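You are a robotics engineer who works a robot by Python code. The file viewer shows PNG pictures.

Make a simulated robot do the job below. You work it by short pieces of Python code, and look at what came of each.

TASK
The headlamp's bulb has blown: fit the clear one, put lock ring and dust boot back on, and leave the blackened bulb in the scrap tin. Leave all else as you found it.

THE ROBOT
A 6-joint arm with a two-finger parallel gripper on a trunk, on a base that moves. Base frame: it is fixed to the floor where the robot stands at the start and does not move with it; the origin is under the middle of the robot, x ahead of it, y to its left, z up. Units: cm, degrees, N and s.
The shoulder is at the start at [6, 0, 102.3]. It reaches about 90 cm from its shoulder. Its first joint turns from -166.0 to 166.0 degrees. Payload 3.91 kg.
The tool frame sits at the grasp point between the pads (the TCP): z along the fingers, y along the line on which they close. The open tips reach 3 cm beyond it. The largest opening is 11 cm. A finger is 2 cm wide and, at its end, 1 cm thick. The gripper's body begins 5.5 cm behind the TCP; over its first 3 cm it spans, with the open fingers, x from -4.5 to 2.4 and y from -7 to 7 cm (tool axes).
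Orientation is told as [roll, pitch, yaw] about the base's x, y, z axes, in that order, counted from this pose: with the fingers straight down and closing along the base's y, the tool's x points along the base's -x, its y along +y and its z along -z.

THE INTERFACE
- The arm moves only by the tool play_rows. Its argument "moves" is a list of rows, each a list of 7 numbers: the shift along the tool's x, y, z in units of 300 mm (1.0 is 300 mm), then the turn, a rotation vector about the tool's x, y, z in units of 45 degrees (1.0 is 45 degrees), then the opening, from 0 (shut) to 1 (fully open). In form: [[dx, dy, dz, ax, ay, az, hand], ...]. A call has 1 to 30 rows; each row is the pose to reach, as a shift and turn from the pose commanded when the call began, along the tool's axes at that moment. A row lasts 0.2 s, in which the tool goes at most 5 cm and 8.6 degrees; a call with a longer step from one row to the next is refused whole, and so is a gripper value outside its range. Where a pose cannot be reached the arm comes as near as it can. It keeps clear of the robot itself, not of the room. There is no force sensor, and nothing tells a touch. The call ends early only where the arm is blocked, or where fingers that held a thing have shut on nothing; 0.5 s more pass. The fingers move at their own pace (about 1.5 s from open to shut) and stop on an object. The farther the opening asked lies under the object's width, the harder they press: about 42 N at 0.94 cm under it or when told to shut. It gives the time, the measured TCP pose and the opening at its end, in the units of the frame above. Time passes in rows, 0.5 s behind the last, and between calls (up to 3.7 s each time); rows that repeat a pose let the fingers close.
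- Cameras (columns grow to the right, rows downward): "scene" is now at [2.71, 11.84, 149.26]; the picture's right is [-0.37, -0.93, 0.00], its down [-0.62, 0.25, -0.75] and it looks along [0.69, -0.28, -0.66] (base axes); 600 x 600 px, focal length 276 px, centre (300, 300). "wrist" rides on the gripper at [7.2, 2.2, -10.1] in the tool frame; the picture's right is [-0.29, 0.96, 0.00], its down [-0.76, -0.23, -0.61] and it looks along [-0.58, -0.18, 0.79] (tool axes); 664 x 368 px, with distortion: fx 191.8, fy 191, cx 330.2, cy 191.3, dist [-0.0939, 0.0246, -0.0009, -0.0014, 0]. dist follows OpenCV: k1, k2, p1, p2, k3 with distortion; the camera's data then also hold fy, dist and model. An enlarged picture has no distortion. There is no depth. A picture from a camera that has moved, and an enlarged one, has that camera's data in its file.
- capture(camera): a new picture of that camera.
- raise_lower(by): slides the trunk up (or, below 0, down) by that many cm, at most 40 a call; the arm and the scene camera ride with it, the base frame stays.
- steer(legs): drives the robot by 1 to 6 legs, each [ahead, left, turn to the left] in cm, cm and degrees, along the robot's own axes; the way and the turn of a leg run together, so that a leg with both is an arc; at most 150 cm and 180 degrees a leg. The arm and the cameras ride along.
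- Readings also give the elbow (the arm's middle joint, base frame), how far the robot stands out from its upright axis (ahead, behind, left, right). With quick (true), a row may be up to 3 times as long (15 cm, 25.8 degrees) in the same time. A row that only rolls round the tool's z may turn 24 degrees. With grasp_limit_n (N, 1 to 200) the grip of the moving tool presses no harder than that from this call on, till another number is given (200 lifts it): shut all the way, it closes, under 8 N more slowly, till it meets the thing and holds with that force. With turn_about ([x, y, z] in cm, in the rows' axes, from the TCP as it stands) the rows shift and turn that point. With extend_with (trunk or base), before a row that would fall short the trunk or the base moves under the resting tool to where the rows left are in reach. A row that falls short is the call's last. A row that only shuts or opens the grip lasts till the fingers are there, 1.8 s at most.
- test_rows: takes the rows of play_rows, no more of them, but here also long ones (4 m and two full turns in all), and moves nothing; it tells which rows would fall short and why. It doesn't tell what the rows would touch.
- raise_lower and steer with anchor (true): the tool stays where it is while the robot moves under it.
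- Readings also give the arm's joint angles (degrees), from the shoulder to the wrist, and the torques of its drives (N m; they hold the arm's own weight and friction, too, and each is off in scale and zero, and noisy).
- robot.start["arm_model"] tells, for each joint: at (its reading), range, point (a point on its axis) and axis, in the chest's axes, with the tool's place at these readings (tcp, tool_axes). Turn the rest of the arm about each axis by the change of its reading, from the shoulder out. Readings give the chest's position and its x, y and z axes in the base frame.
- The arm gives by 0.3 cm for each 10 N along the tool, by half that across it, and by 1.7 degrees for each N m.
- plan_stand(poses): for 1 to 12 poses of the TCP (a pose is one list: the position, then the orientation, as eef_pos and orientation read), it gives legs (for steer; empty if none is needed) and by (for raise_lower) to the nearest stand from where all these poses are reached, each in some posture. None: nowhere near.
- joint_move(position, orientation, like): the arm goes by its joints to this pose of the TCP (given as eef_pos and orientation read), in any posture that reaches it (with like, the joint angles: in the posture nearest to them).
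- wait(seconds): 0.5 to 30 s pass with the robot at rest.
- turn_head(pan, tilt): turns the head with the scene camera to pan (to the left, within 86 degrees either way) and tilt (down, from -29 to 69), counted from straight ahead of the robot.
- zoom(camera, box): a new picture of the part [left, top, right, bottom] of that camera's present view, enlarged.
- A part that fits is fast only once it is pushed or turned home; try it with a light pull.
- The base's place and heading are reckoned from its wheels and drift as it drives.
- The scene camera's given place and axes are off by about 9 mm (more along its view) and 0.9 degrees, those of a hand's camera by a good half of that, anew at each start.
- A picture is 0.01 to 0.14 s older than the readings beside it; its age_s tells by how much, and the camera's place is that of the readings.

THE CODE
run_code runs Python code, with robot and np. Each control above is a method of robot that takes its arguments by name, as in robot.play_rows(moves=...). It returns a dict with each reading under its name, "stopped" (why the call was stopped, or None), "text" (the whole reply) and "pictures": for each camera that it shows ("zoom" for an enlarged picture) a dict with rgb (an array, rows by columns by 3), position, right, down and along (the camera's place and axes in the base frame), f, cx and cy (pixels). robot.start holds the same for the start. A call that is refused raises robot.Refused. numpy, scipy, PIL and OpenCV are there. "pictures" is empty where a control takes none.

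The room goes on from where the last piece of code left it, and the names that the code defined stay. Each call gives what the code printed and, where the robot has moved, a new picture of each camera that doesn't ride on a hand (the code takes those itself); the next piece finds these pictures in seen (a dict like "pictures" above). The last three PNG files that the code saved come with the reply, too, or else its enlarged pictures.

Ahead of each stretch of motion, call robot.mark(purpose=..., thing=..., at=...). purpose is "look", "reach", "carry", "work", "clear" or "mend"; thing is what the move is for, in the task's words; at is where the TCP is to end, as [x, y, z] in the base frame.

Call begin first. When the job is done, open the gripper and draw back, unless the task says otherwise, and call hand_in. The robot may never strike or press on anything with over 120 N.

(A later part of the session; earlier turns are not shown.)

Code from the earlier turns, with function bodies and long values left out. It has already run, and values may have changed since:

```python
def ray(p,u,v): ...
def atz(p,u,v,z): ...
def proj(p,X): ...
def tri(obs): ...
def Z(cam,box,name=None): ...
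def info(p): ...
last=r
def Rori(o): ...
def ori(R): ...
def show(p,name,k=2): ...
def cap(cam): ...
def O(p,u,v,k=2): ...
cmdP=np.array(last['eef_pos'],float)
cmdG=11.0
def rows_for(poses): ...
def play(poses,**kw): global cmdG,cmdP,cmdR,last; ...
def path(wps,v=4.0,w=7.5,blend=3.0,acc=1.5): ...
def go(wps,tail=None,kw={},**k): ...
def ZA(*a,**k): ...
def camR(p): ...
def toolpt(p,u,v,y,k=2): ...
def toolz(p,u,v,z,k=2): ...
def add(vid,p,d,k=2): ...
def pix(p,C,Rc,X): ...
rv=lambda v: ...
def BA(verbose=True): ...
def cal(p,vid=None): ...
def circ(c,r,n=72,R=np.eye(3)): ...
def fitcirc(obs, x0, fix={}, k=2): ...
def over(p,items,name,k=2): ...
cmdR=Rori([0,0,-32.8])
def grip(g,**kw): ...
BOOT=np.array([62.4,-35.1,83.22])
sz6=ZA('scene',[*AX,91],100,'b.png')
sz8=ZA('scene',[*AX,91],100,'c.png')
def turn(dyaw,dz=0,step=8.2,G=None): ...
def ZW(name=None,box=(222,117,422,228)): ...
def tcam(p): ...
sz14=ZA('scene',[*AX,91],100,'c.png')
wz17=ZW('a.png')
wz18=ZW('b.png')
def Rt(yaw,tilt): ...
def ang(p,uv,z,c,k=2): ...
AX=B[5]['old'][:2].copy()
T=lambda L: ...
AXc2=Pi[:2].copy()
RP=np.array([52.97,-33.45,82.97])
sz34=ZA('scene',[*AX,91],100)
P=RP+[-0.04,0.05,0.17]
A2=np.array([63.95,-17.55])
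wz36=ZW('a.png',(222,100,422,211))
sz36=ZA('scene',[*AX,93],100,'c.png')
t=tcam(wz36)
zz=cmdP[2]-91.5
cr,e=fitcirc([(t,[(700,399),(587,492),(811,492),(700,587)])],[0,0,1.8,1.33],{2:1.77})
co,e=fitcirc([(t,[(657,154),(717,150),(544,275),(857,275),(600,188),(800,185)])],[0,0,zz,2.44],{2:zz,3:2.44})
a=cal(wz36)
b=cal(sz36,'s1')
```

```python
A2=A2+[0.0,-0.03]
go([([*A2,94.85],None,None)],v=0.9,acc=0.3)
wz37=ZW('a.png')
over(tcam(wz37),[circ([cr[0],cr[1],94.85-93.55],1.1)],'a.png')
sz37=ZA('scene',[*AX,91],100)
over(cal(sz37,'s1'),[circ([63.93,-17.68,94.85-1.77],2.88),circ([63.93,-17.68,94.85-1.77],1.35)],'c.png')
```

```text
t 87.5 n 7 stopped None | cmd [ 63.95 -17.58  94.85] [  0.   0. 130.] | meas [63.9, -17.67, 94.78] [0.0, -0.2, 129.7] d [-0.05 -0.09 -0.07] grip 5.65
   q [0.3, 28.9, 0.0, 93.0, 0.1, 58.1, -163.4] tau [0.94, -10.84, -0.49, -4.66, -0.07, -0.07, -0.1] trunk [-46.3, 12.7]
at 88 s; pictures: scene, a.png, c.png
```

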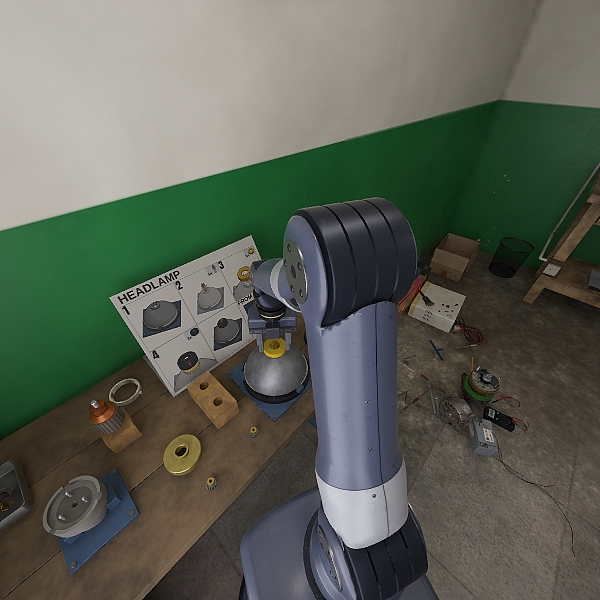

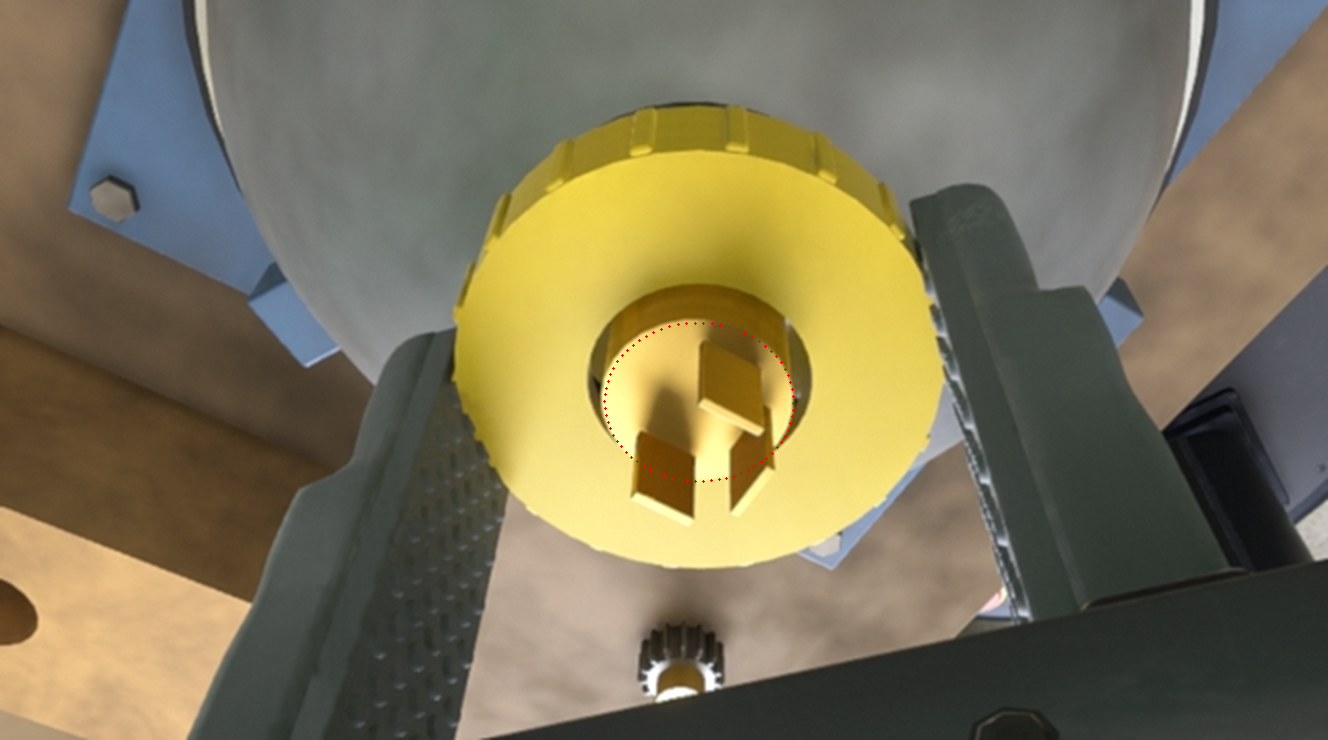

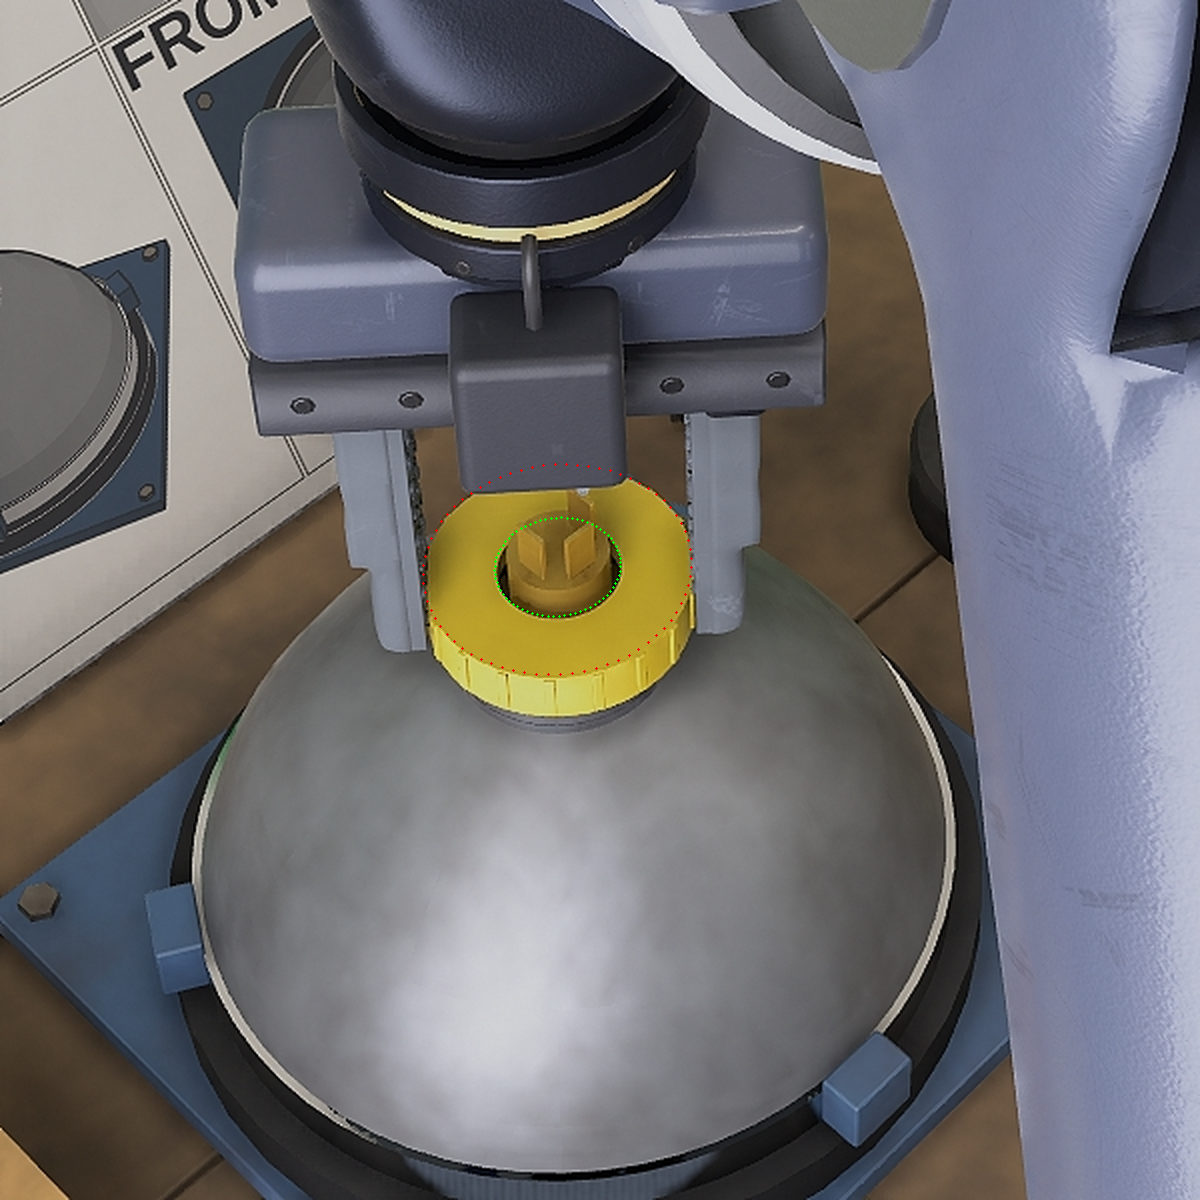

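```python
robot.mark(purpose='work',thing='lock ring',at=[*A2,93.65])
play([([*A2,z],cmdR,cmdG) for z in (94.65,94.35,94.05,93.85)])
wz38=ZW('a.png')
sz38=ZA('scene',[*AX,91],100)
def strip(ps,name='c.png'):
    show(np.hstack([p['rgb'][225:395,195:365] for p in ps]),name,3 if len(ps)>2 else 4)
strip([sz38,sz14,sz8])
```

```text
t 88.4 n 4 stopped None | cmd [ 63.95 -17.58  93.85] [  0.   0. 130.] | meas [63.99, -17.66, 94.23] [0.0, 0.1, 129.8] d [ 0.04 -0.08  0.38] grip 5.65
   q [0.3, 29.6, 0.0, 93.3, 0.1, 56.9, -163.4] tau [0.96, -7.54, -0.53, -2.83, -0.19, 0.05, -0.07] trunk [-46.3, 12.7]
at 88 s; pictures: scene, a.png, c.png
```

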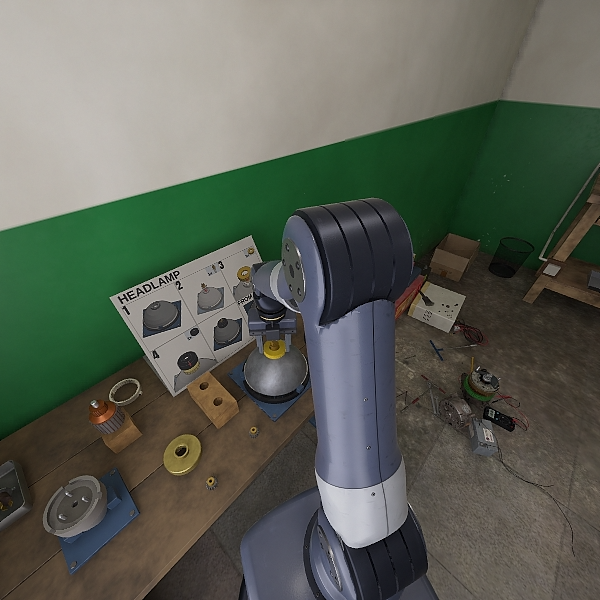

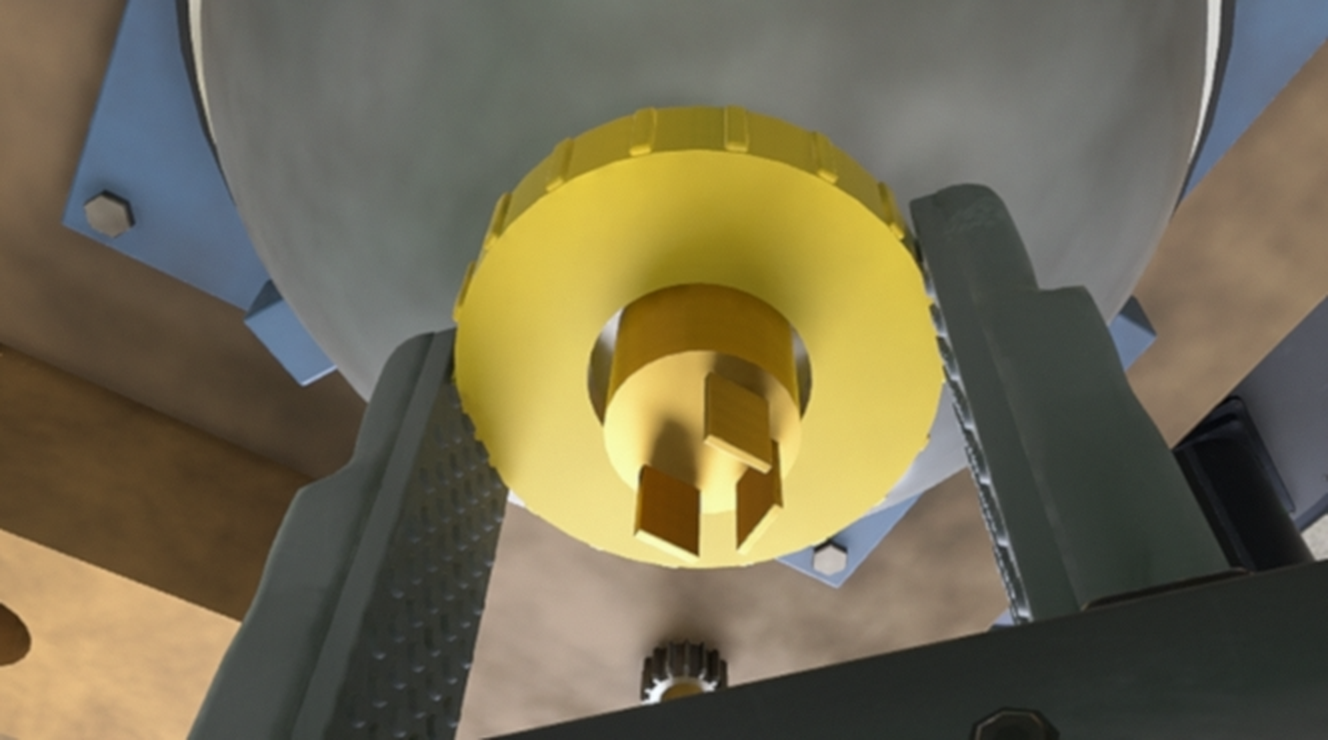

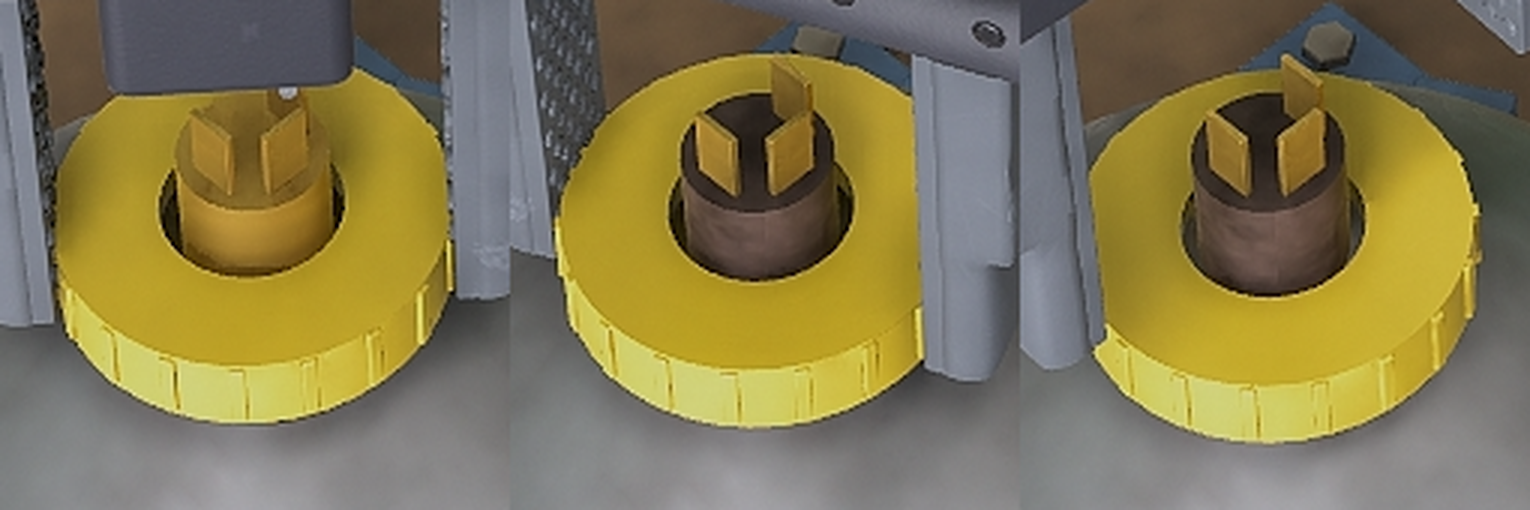

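```python
play(turn(-160,-0.07))
sz39=ZA('scene',[*AX,91],100)
play(turn(-160,-0.1))
wz40=ZW('a.png')
sz40=ZA('scene',[*AX,91],100)
strip([sz39,sz40,sz8])
```

```text
t 92.9 n 21 stopped None | cmd [ 63.95 -17.58  93.78] [  0.   0. -30.] | meas [63.86, -17.74, 93.97] [0.1, 0.0, -29.8] d [-0.09 -0.16  0.19] grip 5.65
   q [0.3, 29.6, 0.0, 93.4, 0.2, 56.8, -3.8] tau [1.0, -9.11, -0.53, -3.3, -0.07, 0.05, -0.02] trunk [-46.3, 12.7]
t 97.5 n 21 stopped None | cmd [ 63.95 -17.58  93.68] [  0.   0. 170.] | meas [63.98, -17.72, 93.94] [-0.1, 0.1, 169.9] d [ 0.03 -0.14  0.26] grip 5.65
   q [0.3, 29.8, 0.0, 93.4, 0.1, 56.7, 156.5] tau [1.0, -8.91, -0.48, -3.49, 0.06, 0.3, -0.1] trunk [-46.3, 12.7]
at 97 s; pictures: scene, a.png, c.png
```

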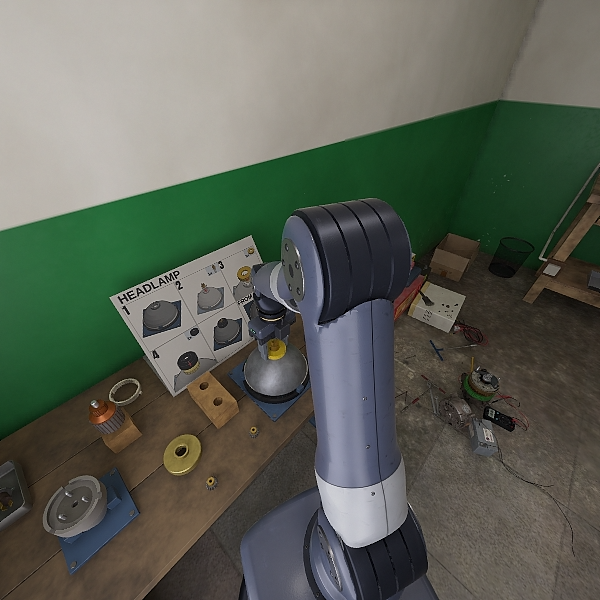

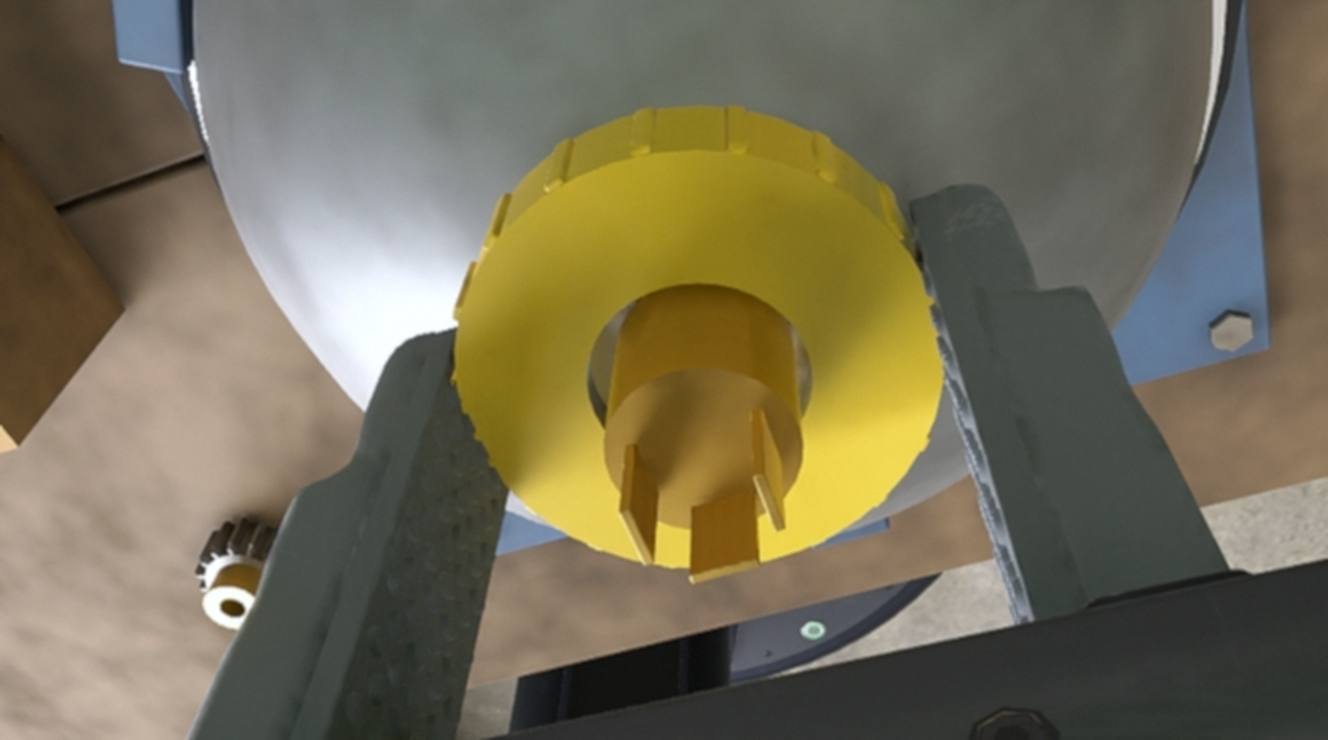

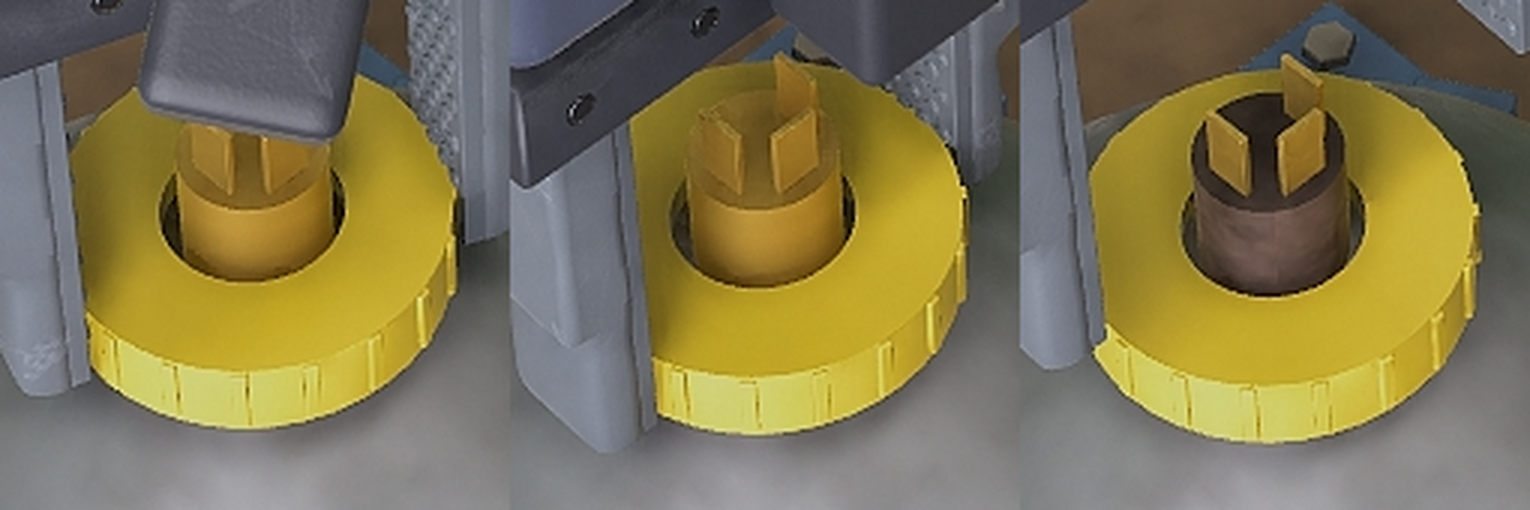

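```python
P=np.array([*A2,93.86])
p=[(P,cmdR,cmdG),(P,cmdR,7.2)]
p+=[(P,R,7.2) for _,R,_ in turn(300,step=22)]
p+=[(P,p[-1][1],4.0)]
play(p)
wz41=ZW()
play(turn(-195,-0.2))
wz42=ZW('a.png')
sz42=ZA('scene',[*AX,91],100)
strip([sz40,sz42,sz8])
```

```text
t 102.6 n 18 stopped None | cmd [ 63.95 -17.58  93.86] [  0.   0. 110.] | meas [63.92, -17.64, 93.87] [0.1, -0.1, 110.0] d [-0.03 -0.06  0.01] grip 5.7
   q [0.2, 29.9, 0.0, 93.4, 0.1, 56.8, -143.5] tau [-0.4, -12.65, -0.58, -5.14, 0.24, 0.13, 0.01] trunk [-46.3, 12.7]
t 108.1 n 25 stopped None | cmd [ 63.95 -17.58  93.66] [  0.   0. -85.] | meas [64.1, -17.77, 93.82] [0.2, -0.1, -85.4] d [ 0.15 -0.19  0.16] grip 5.7
   q [0.2, 29.9, 0.0, 93.8, 0.1, 56.0, 51.8] tau [-0.08, -11.11, -0.53, -5.01, 0.38, 0.2, -0.03] trunk [-46.3, 12.7]
at 108 s; pictures: scene, a.png, c.png
```

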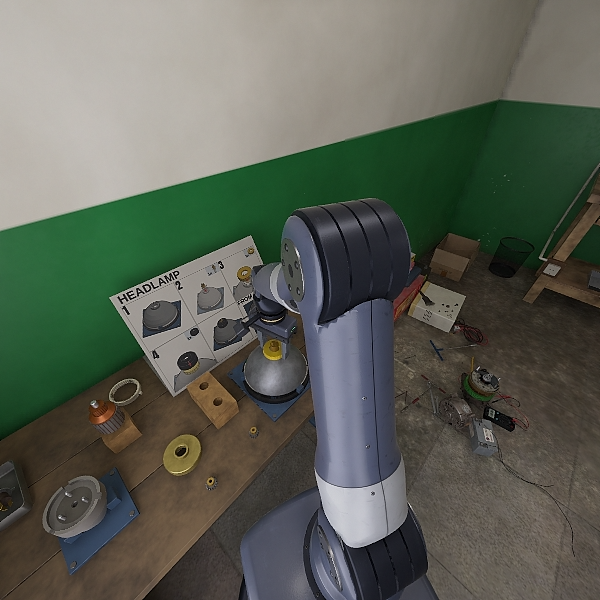

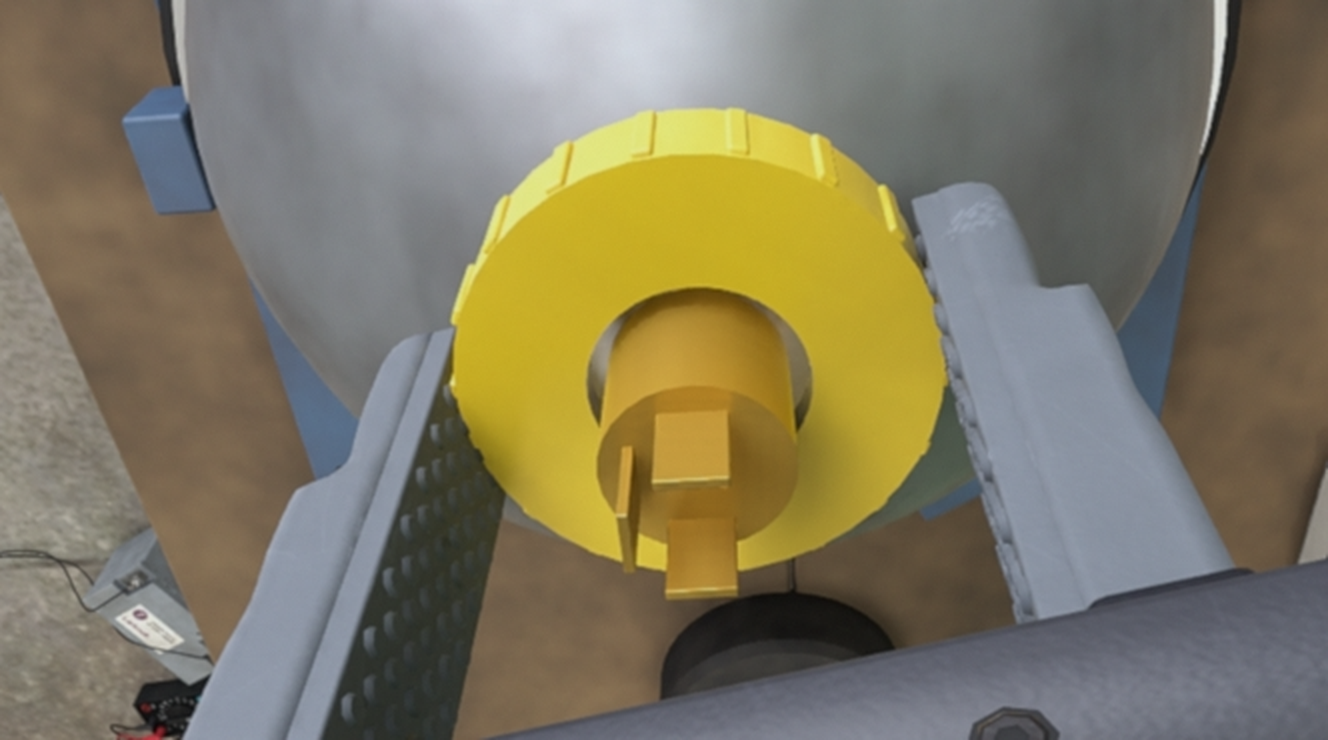

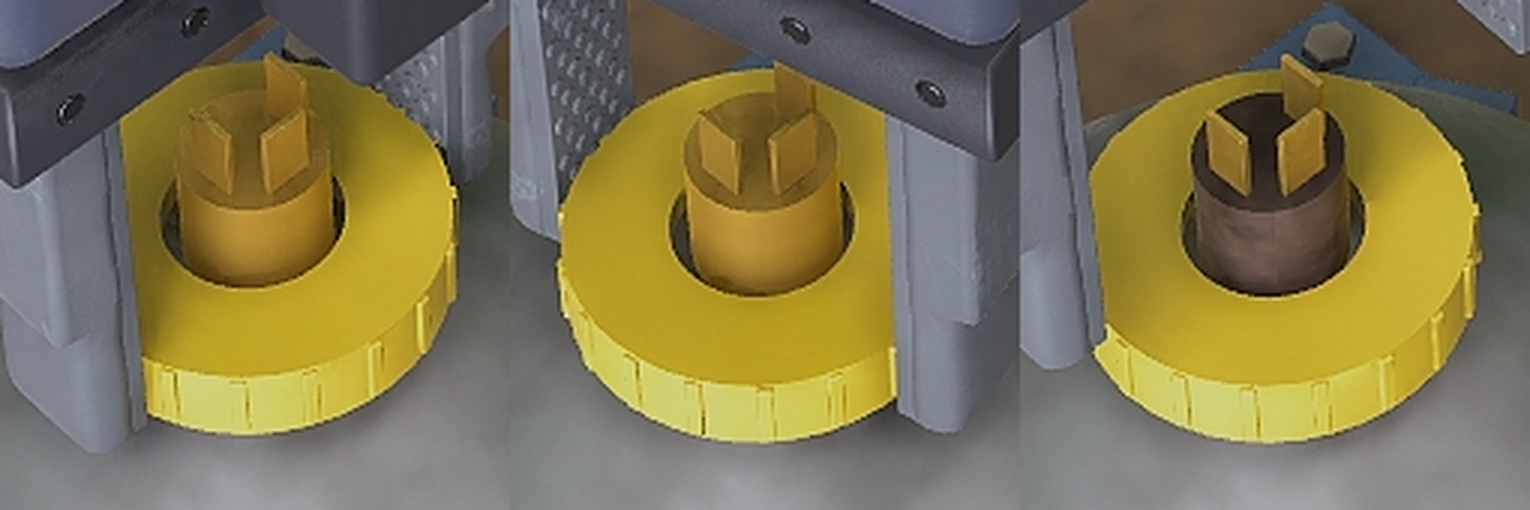

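```python
for i in range(7):
    play([(cmdP,rv([0,0,-a])@cmdR,cmdG) for a in (4,8)])
    if abs(last['joint torques'][6]+0.06)>0.35 or last['stopped']: break
wz43=ZW('a.png')
sz43=ZA('scene',[*AX,91],100)
strip([sz42,sz43,sz8])
```

```text
t 108.7 n 2 stopped None | cmd [ 63.95 -17.58  93.66] [  0.   0. -93.] | meas [64.1, -17.78, 93.82] [0.3, 0.1, -93.0] d [ 0.15 -0.2   0.16] grip 5.7
   q [0.3, 30.0, 0.0, 93.7, 0.2, 56.1, 59.3] tau [0.05, -11.61, -0.49, -4.91, 0.5, 0.01, -0.06] trunk [-46.3, 12.7]
t 109.3 n 2 stopped None | cmd [ 63.95 -17.58  93.66] [   0.    0. -101.] | meas [64.1, -17.77, 93.81] [0.3, -0.1, -101.1] d [ 0.15 -0.19  0.15] grip 5.7
   q [0.2, 29.9, 0.0, 93.9, 0.0, 55.9, 67.6] tau [-0.44, -11.15, -0.55, -4.47, 0.47, 0.47, -0.06] trunk [-46.3, 12.7]
t 110.1 n 2 stopped None | cmd [ 63.95 -17.58  93.66] [   0.    0. -109.] | meas [64.1, -17.77, 93.8] [0.2, 0.0, -109.5] d [ 0.15 -0.19  0.14] grip 5.7
   q [0.2, 29.9, 0.0, 93.9, 0.0, 55.9, 75.9] tau [-0.34, -11.11, -0.5, -4.67, 0.57, 0.62, -0.01] trunk [-46.3, 12.7]
t 110.8 n 2 stopped None | cmd [ 63.95 -17.58  93.66] [   0.    0. -117.] | meas [64.1, -17.77, 93.8] [0.4, 0.1, -116.8] d [ 0.15 -0.19  0.14] grip 5.7
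   q [0.2, 29.9, 0.0, 93.9, 0.1, 55.7, 83.3] tau [0.2, -11.42, -0.44, -5.24, 0.55, 0.11, 0.13] trunk [-46.3, 12.7]
t 111.5 n 2 stopped None | cmd [ 63.95 -17.58  93.66] [   0.    0. -125.] | meas [64.14, -17.72, 93.81] [0.1, 0.1, -123.9] d [ 0.19 -0.14  0.15] grip 5.7
   q [0.2, 30.0, 0.0, 93.7, 0.1, 56.2, 90.6] tau [0.72, -11.0, -0.5, -5.1, 0.41, 0.17, 0.37] trunk [-46.3, 12.7]
at 112 s; pictures: scene, a.png, c.png
```

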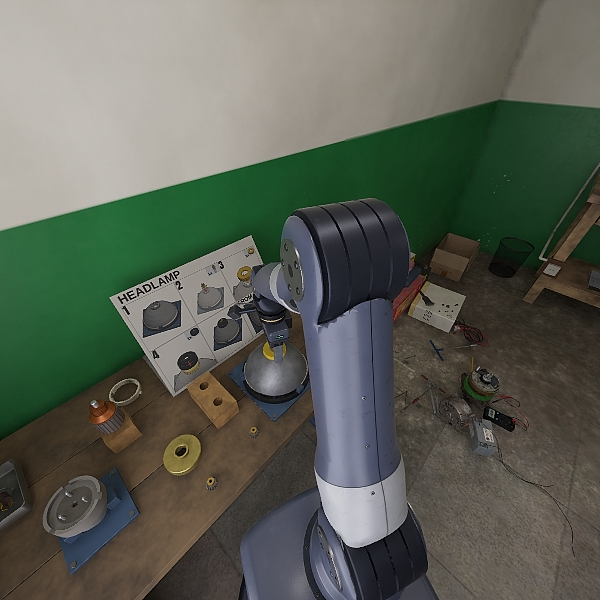

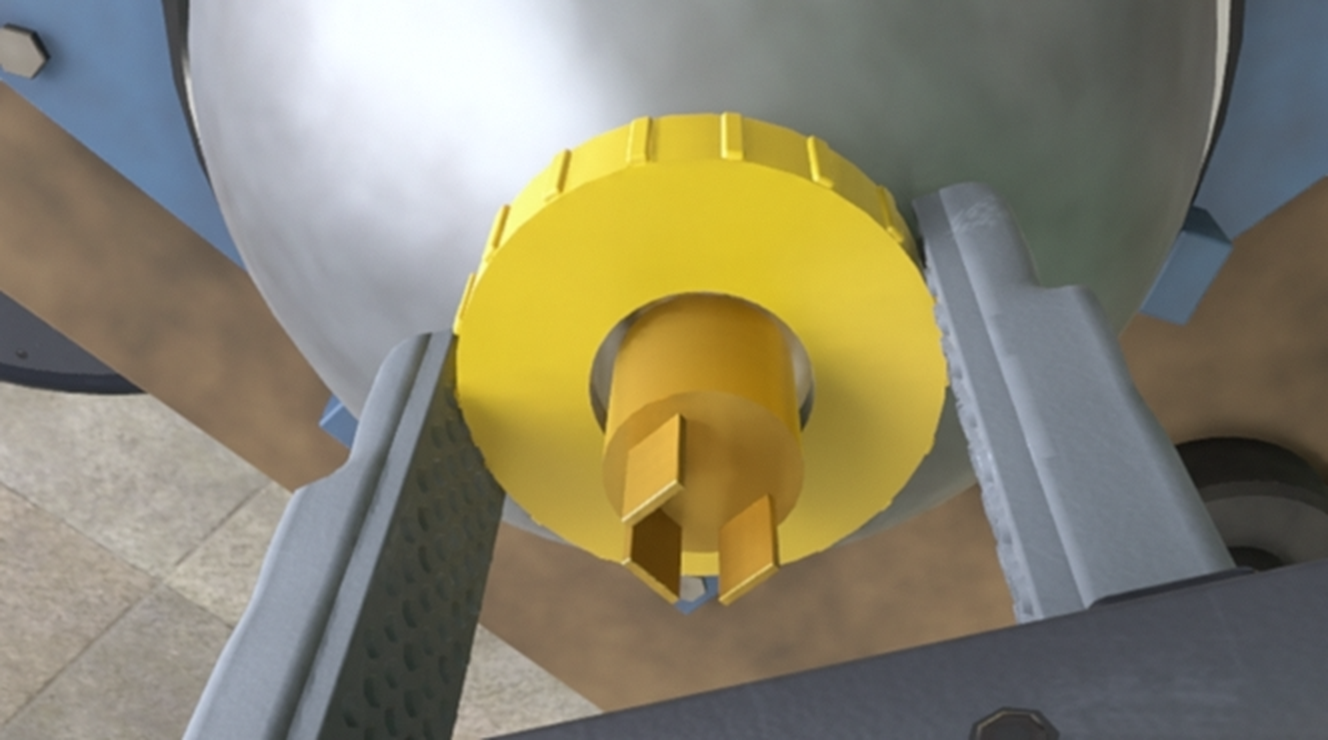

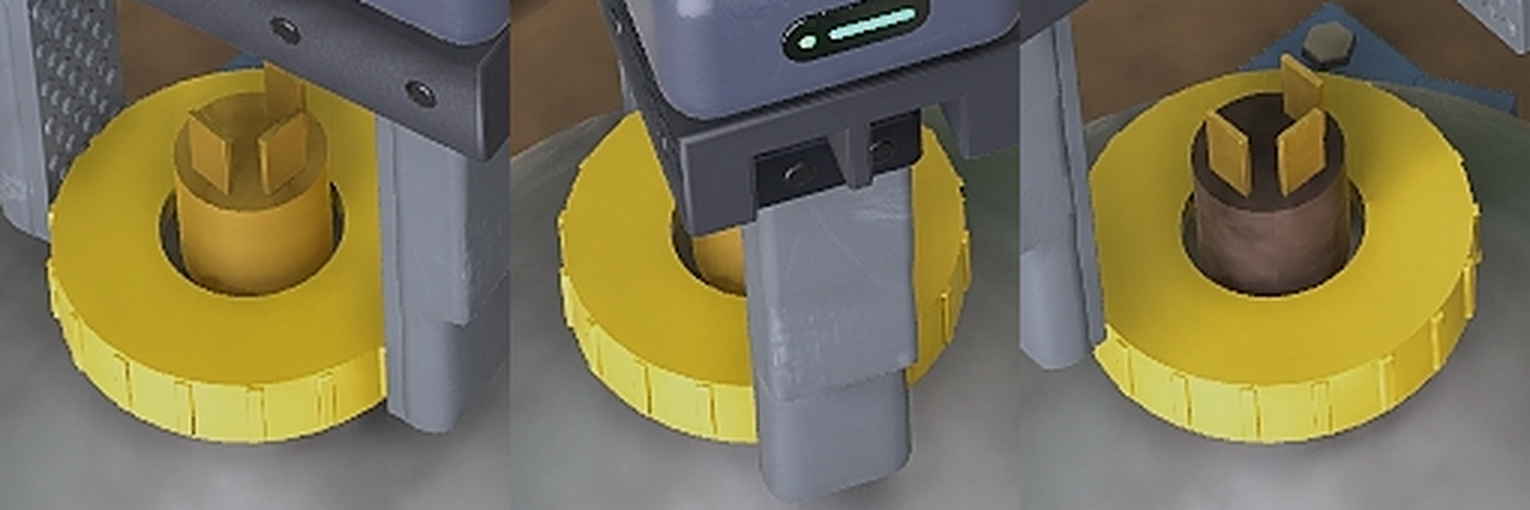

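```python
play([(cmdP,rv([0,0,-a])@cmdR,cmdG) for a in (3,6)])
wz44=ZW('a.png')
sz44=ZA('scene',[*AX,91],100)
play([(cmdP+[0,0,0.2],cmdR,cmdG),(cmdP+[0,0,0.35],cmdR,cmdG)])
wz45=ZW('b.png')
sz45=ZA('scene',[*AX,91],100)
strip([sz43,sz44,sz45])
```

```text
t 112.2 n 2 stopped None | cmd [ 63.95 -17.58  93.66] [   0.    0. -131.] | meas [64.01, -17.56, 93.44] [0.1, 0.0, -130.1] d [ 0.06  0.02 -0.22] grip 5.65
   q [0.1, 30.0, 0.0, 93.7, 0.1, 56.1, 96.7] tau [1.19, -11.2, -0.48, -4.34, 0.05, 0.47, 0.36] trunk [-46.3, 12.7]
t 112.8 n 2 stopped None | cmd [ 63.95 -17.58  94.01] [   0.    0. -131.] | meas [64.01, -17.57, 93.46] [0.1, 0.1, -130.4] d [ 0.06  0.01 -0.55] grip 5.63
   q [0.2, 29.9, 0.0, 93.8, 0.2, 56.2, 96.9] tau [1.24, -14.09, -0.53, -5.41, 0.13, -0.04, 0.16] trunk [-46.3, 12.7]
at 113 s; pictures: scene, a.png, b.png, c.png
```

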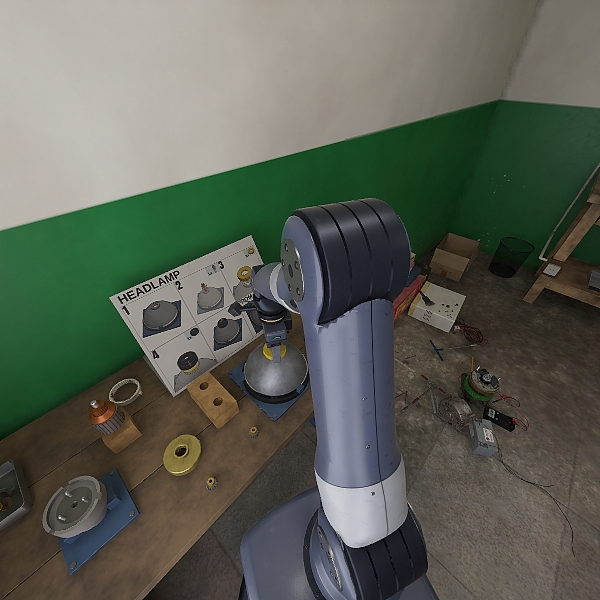

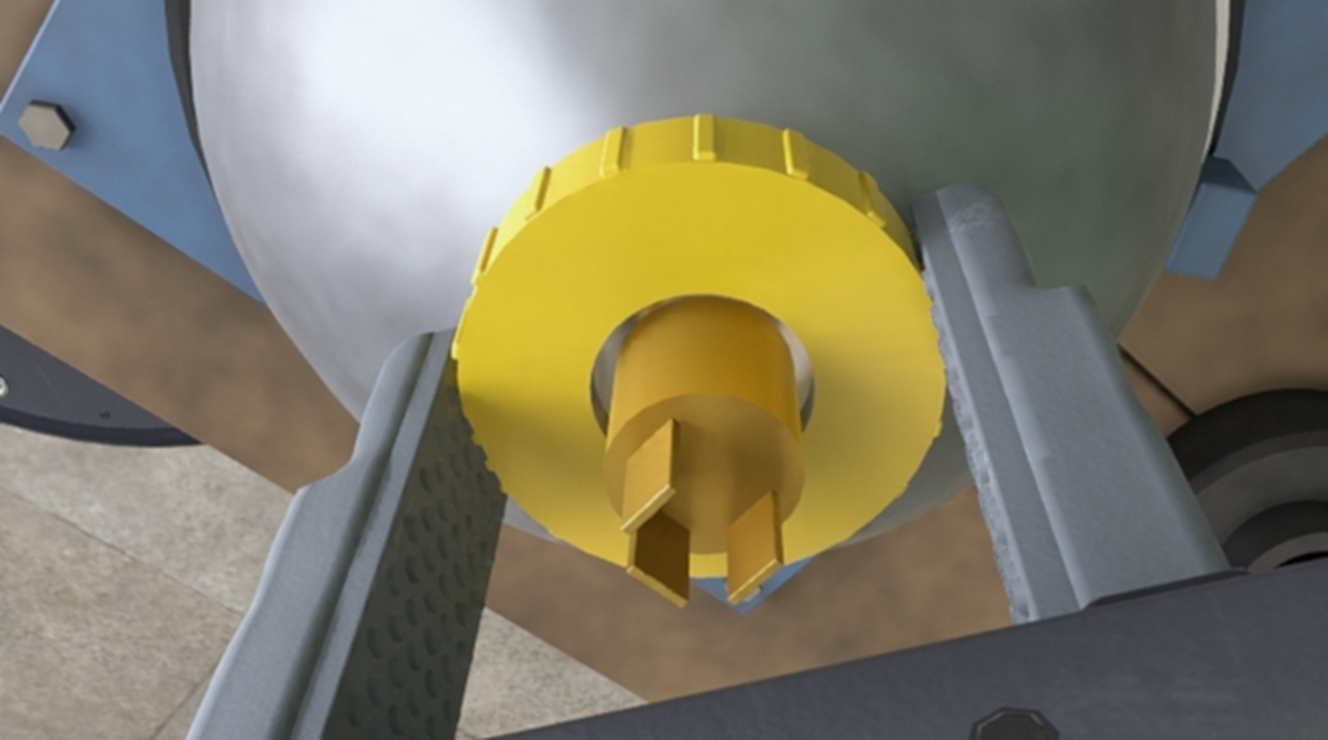

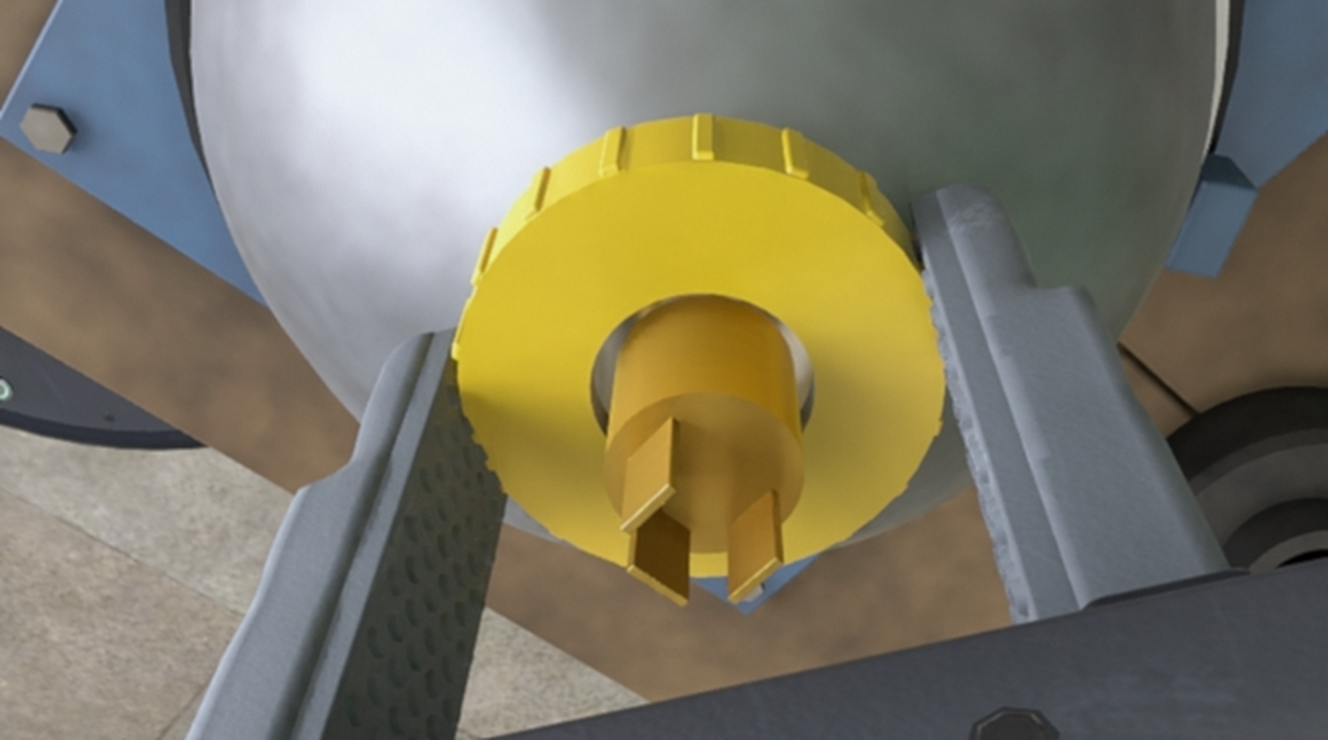

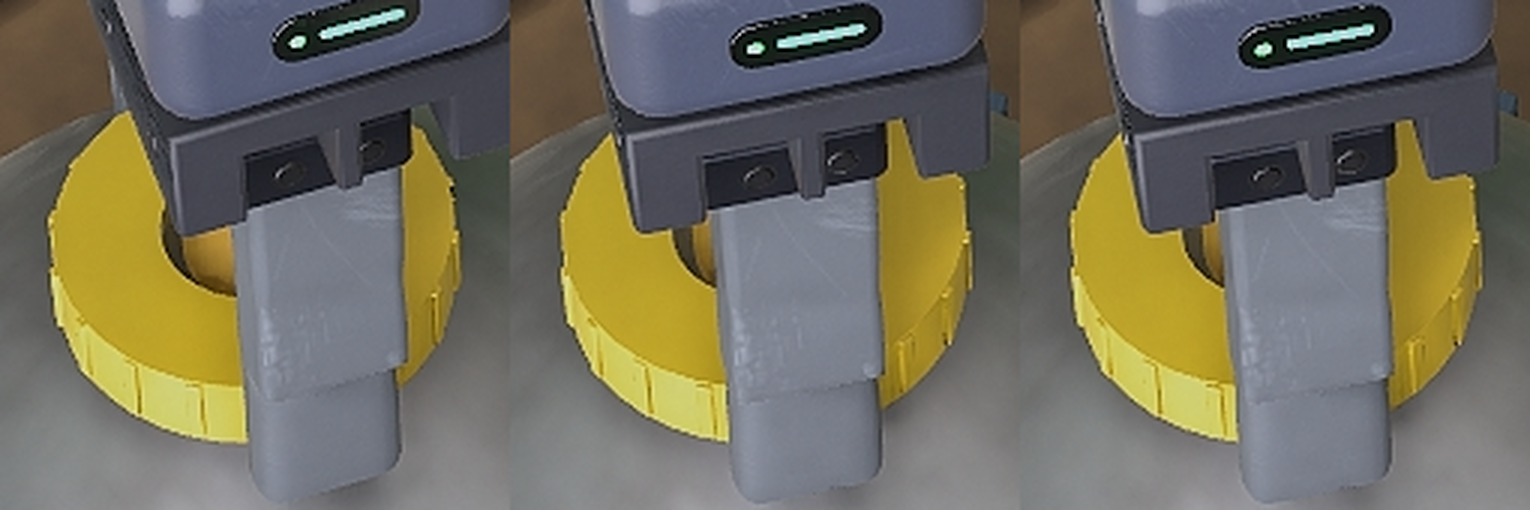

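```python
robot.mark(purpose='clear',thing='lock ring',at=[*A2,100])
P=np.array([*A2,93.7])
play([(P,cmdR,cmdG),(P,cmdR,7.6)])
BP=BOOT+[0.03,0.05,0.1]
robot.mark(purpose='reach',thing='dust boot',at=BP.tolist())
go([([*A2,100.5],Rt(-120,0),8.3),([*BP[:2],99.5],Rt(-65,0),None),([*BP[:2],88.5],Rt(-32.8,0),None),(BP,None,None)],blend=3,acc=1.0)
wz46=ZW('a.png',(212,117,452,250))
sz46=ZA('scene',[*AX,91],100)
strip([sz46,sz6])
over(tcam(wz46),[circ([0,0,-0.1],1.15),circ([0,0,-0.1],1.69),circ([0,0,1.15],3.18),circ([0,0,3.3],3.35)],'a.png')
```

```text
t 113.9 n 2 stopped None | cmd [ 63.95 -17.58  93.7 ] [   0.    0. -131.] | meas [64.03, -17.59, 93.86] [0.0, 0.2, -130.9] d [ 0.08 -0.01  0.16] grip 7.63
   q [0.2, 29.8, 0.0, 93.8, 0.2, 56.3, 97.5] tau [0.73, -10.54, -0.45, -4.76, -0.07, 0.01, -0.06] trunk [-46.3, 12.7]
t 118.4 n 19 stopped None | cmd [ 62.43 -35.05  83.32] [  0.    0.  -32.8] | meas [62.53, -35.11, 83.25] [0.1, 0.2, -32.9] d [ 0.1  -0.06 -0.07] grip 8.35
   q [17.2, 53.6, 0.0, 73.0, 0.1, 53.6, -17.6] tau [0.77, -15.83, -0.45, -4.57, -0.06, 0.04, -0.05] trunk [-46.3, 12.7]
at 118 s; pictures: scene, c.png, a.png
```

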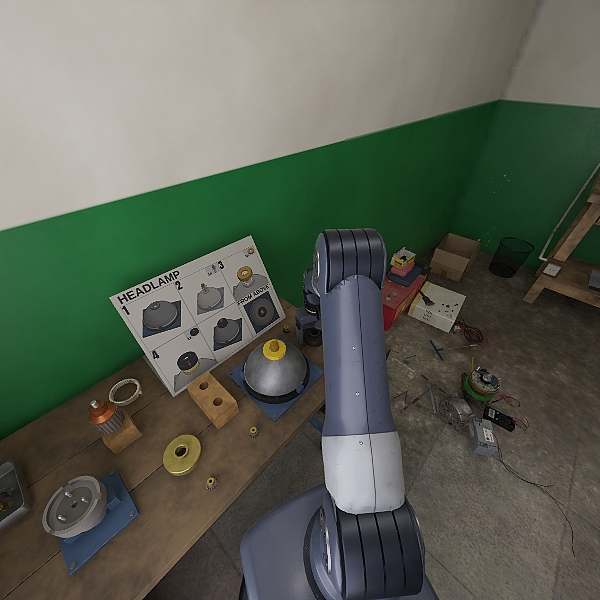

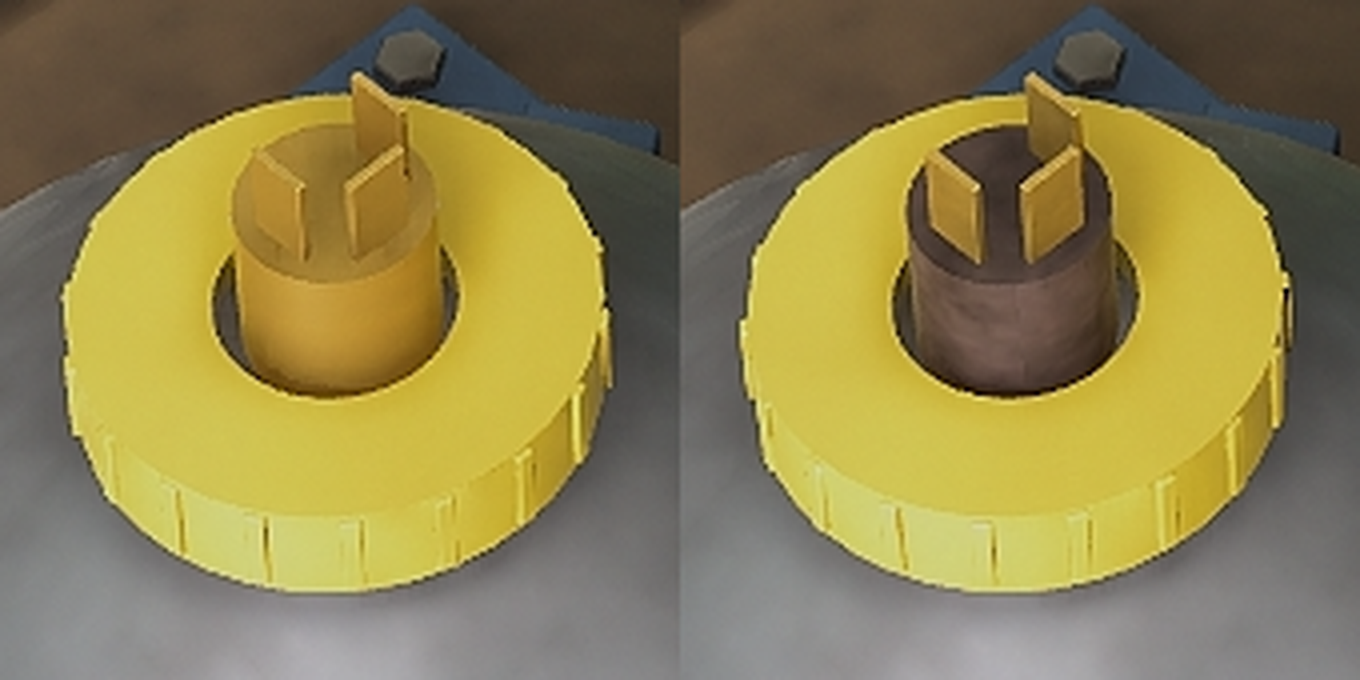

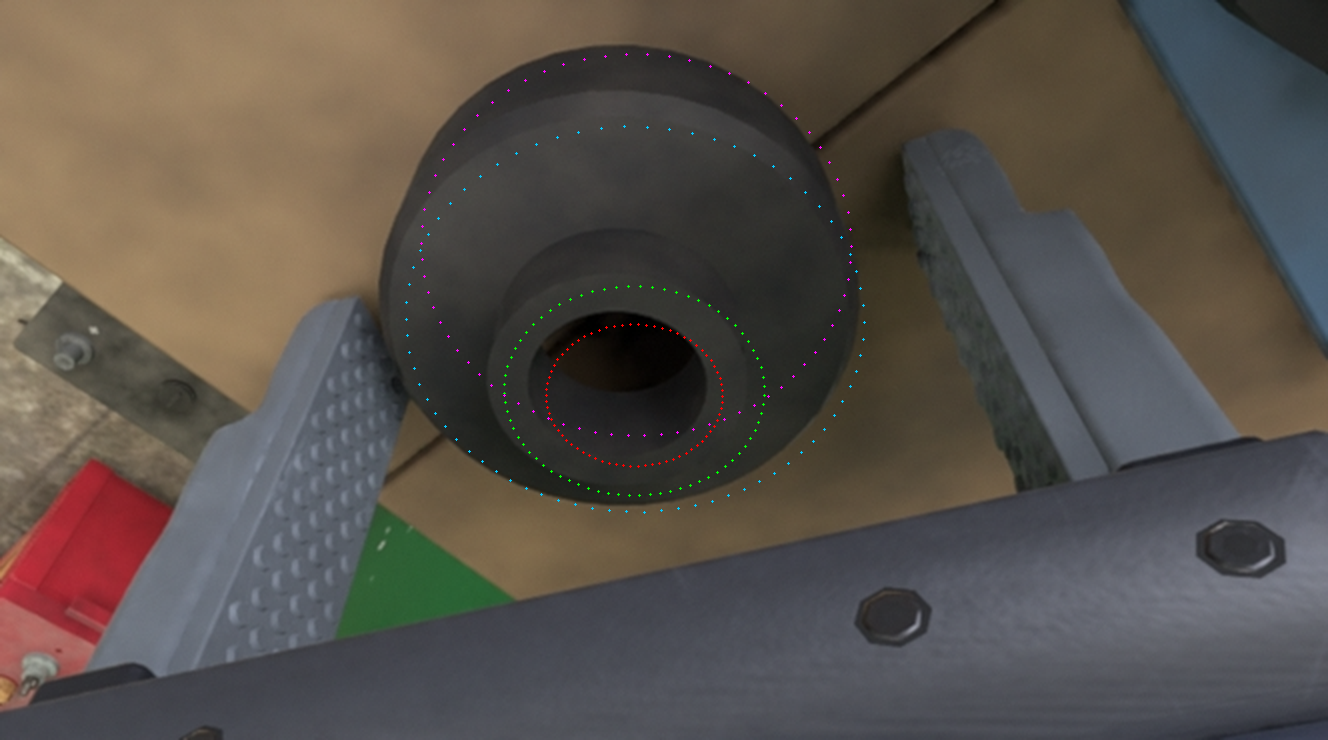

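```python
cb,e=fitcirc([(tcam(wz46),[(618,312),(528,384),(707,384),(618,456)])],[0,0,-0.1,1.15],{2:-0.1});print(cb,e)
P=cmdP+cmdR@[cb[0],cb[1],0]
play([(P,cmdR,7.8),(P,cmdR,5.0)])
wz47=ZW('b.png',(212,117,452,250))
robot.mark(purpose='carry',thing='dust boot',at=[*A2,93.45])
A3=np.array([63.97,-17.55])
go([([*P[:2],101],None,None),([*A3,101.3],Rt(-23,0),None),([*A3,98.4],None,None)],blend=3,acc=1.0)
wz48=ZW('a.png',(212,100,452,233))
sz48=ZA('scene',[*AX,91],100,'c.png')
```

```text
[ 0.23 -0.15 -0.1   1.15] 0.003
t 119.1 n 2 stopped None | cmd [ 62.16 -35.05  83.32] [  0.    0.  -32.8] | meas [62.11, -35.16, 83.3] [0.1, 0.3, -32.9] d [-0.05 -0.11 -0.02] grip 6.66
   q [17.5, 53.3, 0.0, 73.6, 0.1, 53.4, -17.8] tau [0.64, -15.01, -0.48, -4.57, -0.04, 0.08, -0.06] trunk [-46.3, 12.7]
t 122.5 n 14 stopped None | cmd [ 63.97 -17.55  98.4 ] [  0.   0. -23.] | meas [64.08, -17.58, 98.23] [0.2, -0.1, -23.3] d [ 0.11 -0.03 -0.17] grip 6.64
   q [0.1, 25.6, 0.0, 90.6, 0.1, 63.7, -10.0] tau [0.72, -10.27, -0.45, -5.31, -0.1, 0.02, -0.05] trunk [-46.3, 12.7]
at 123 s; pictures: scene, b.png, a.png, c.png
```

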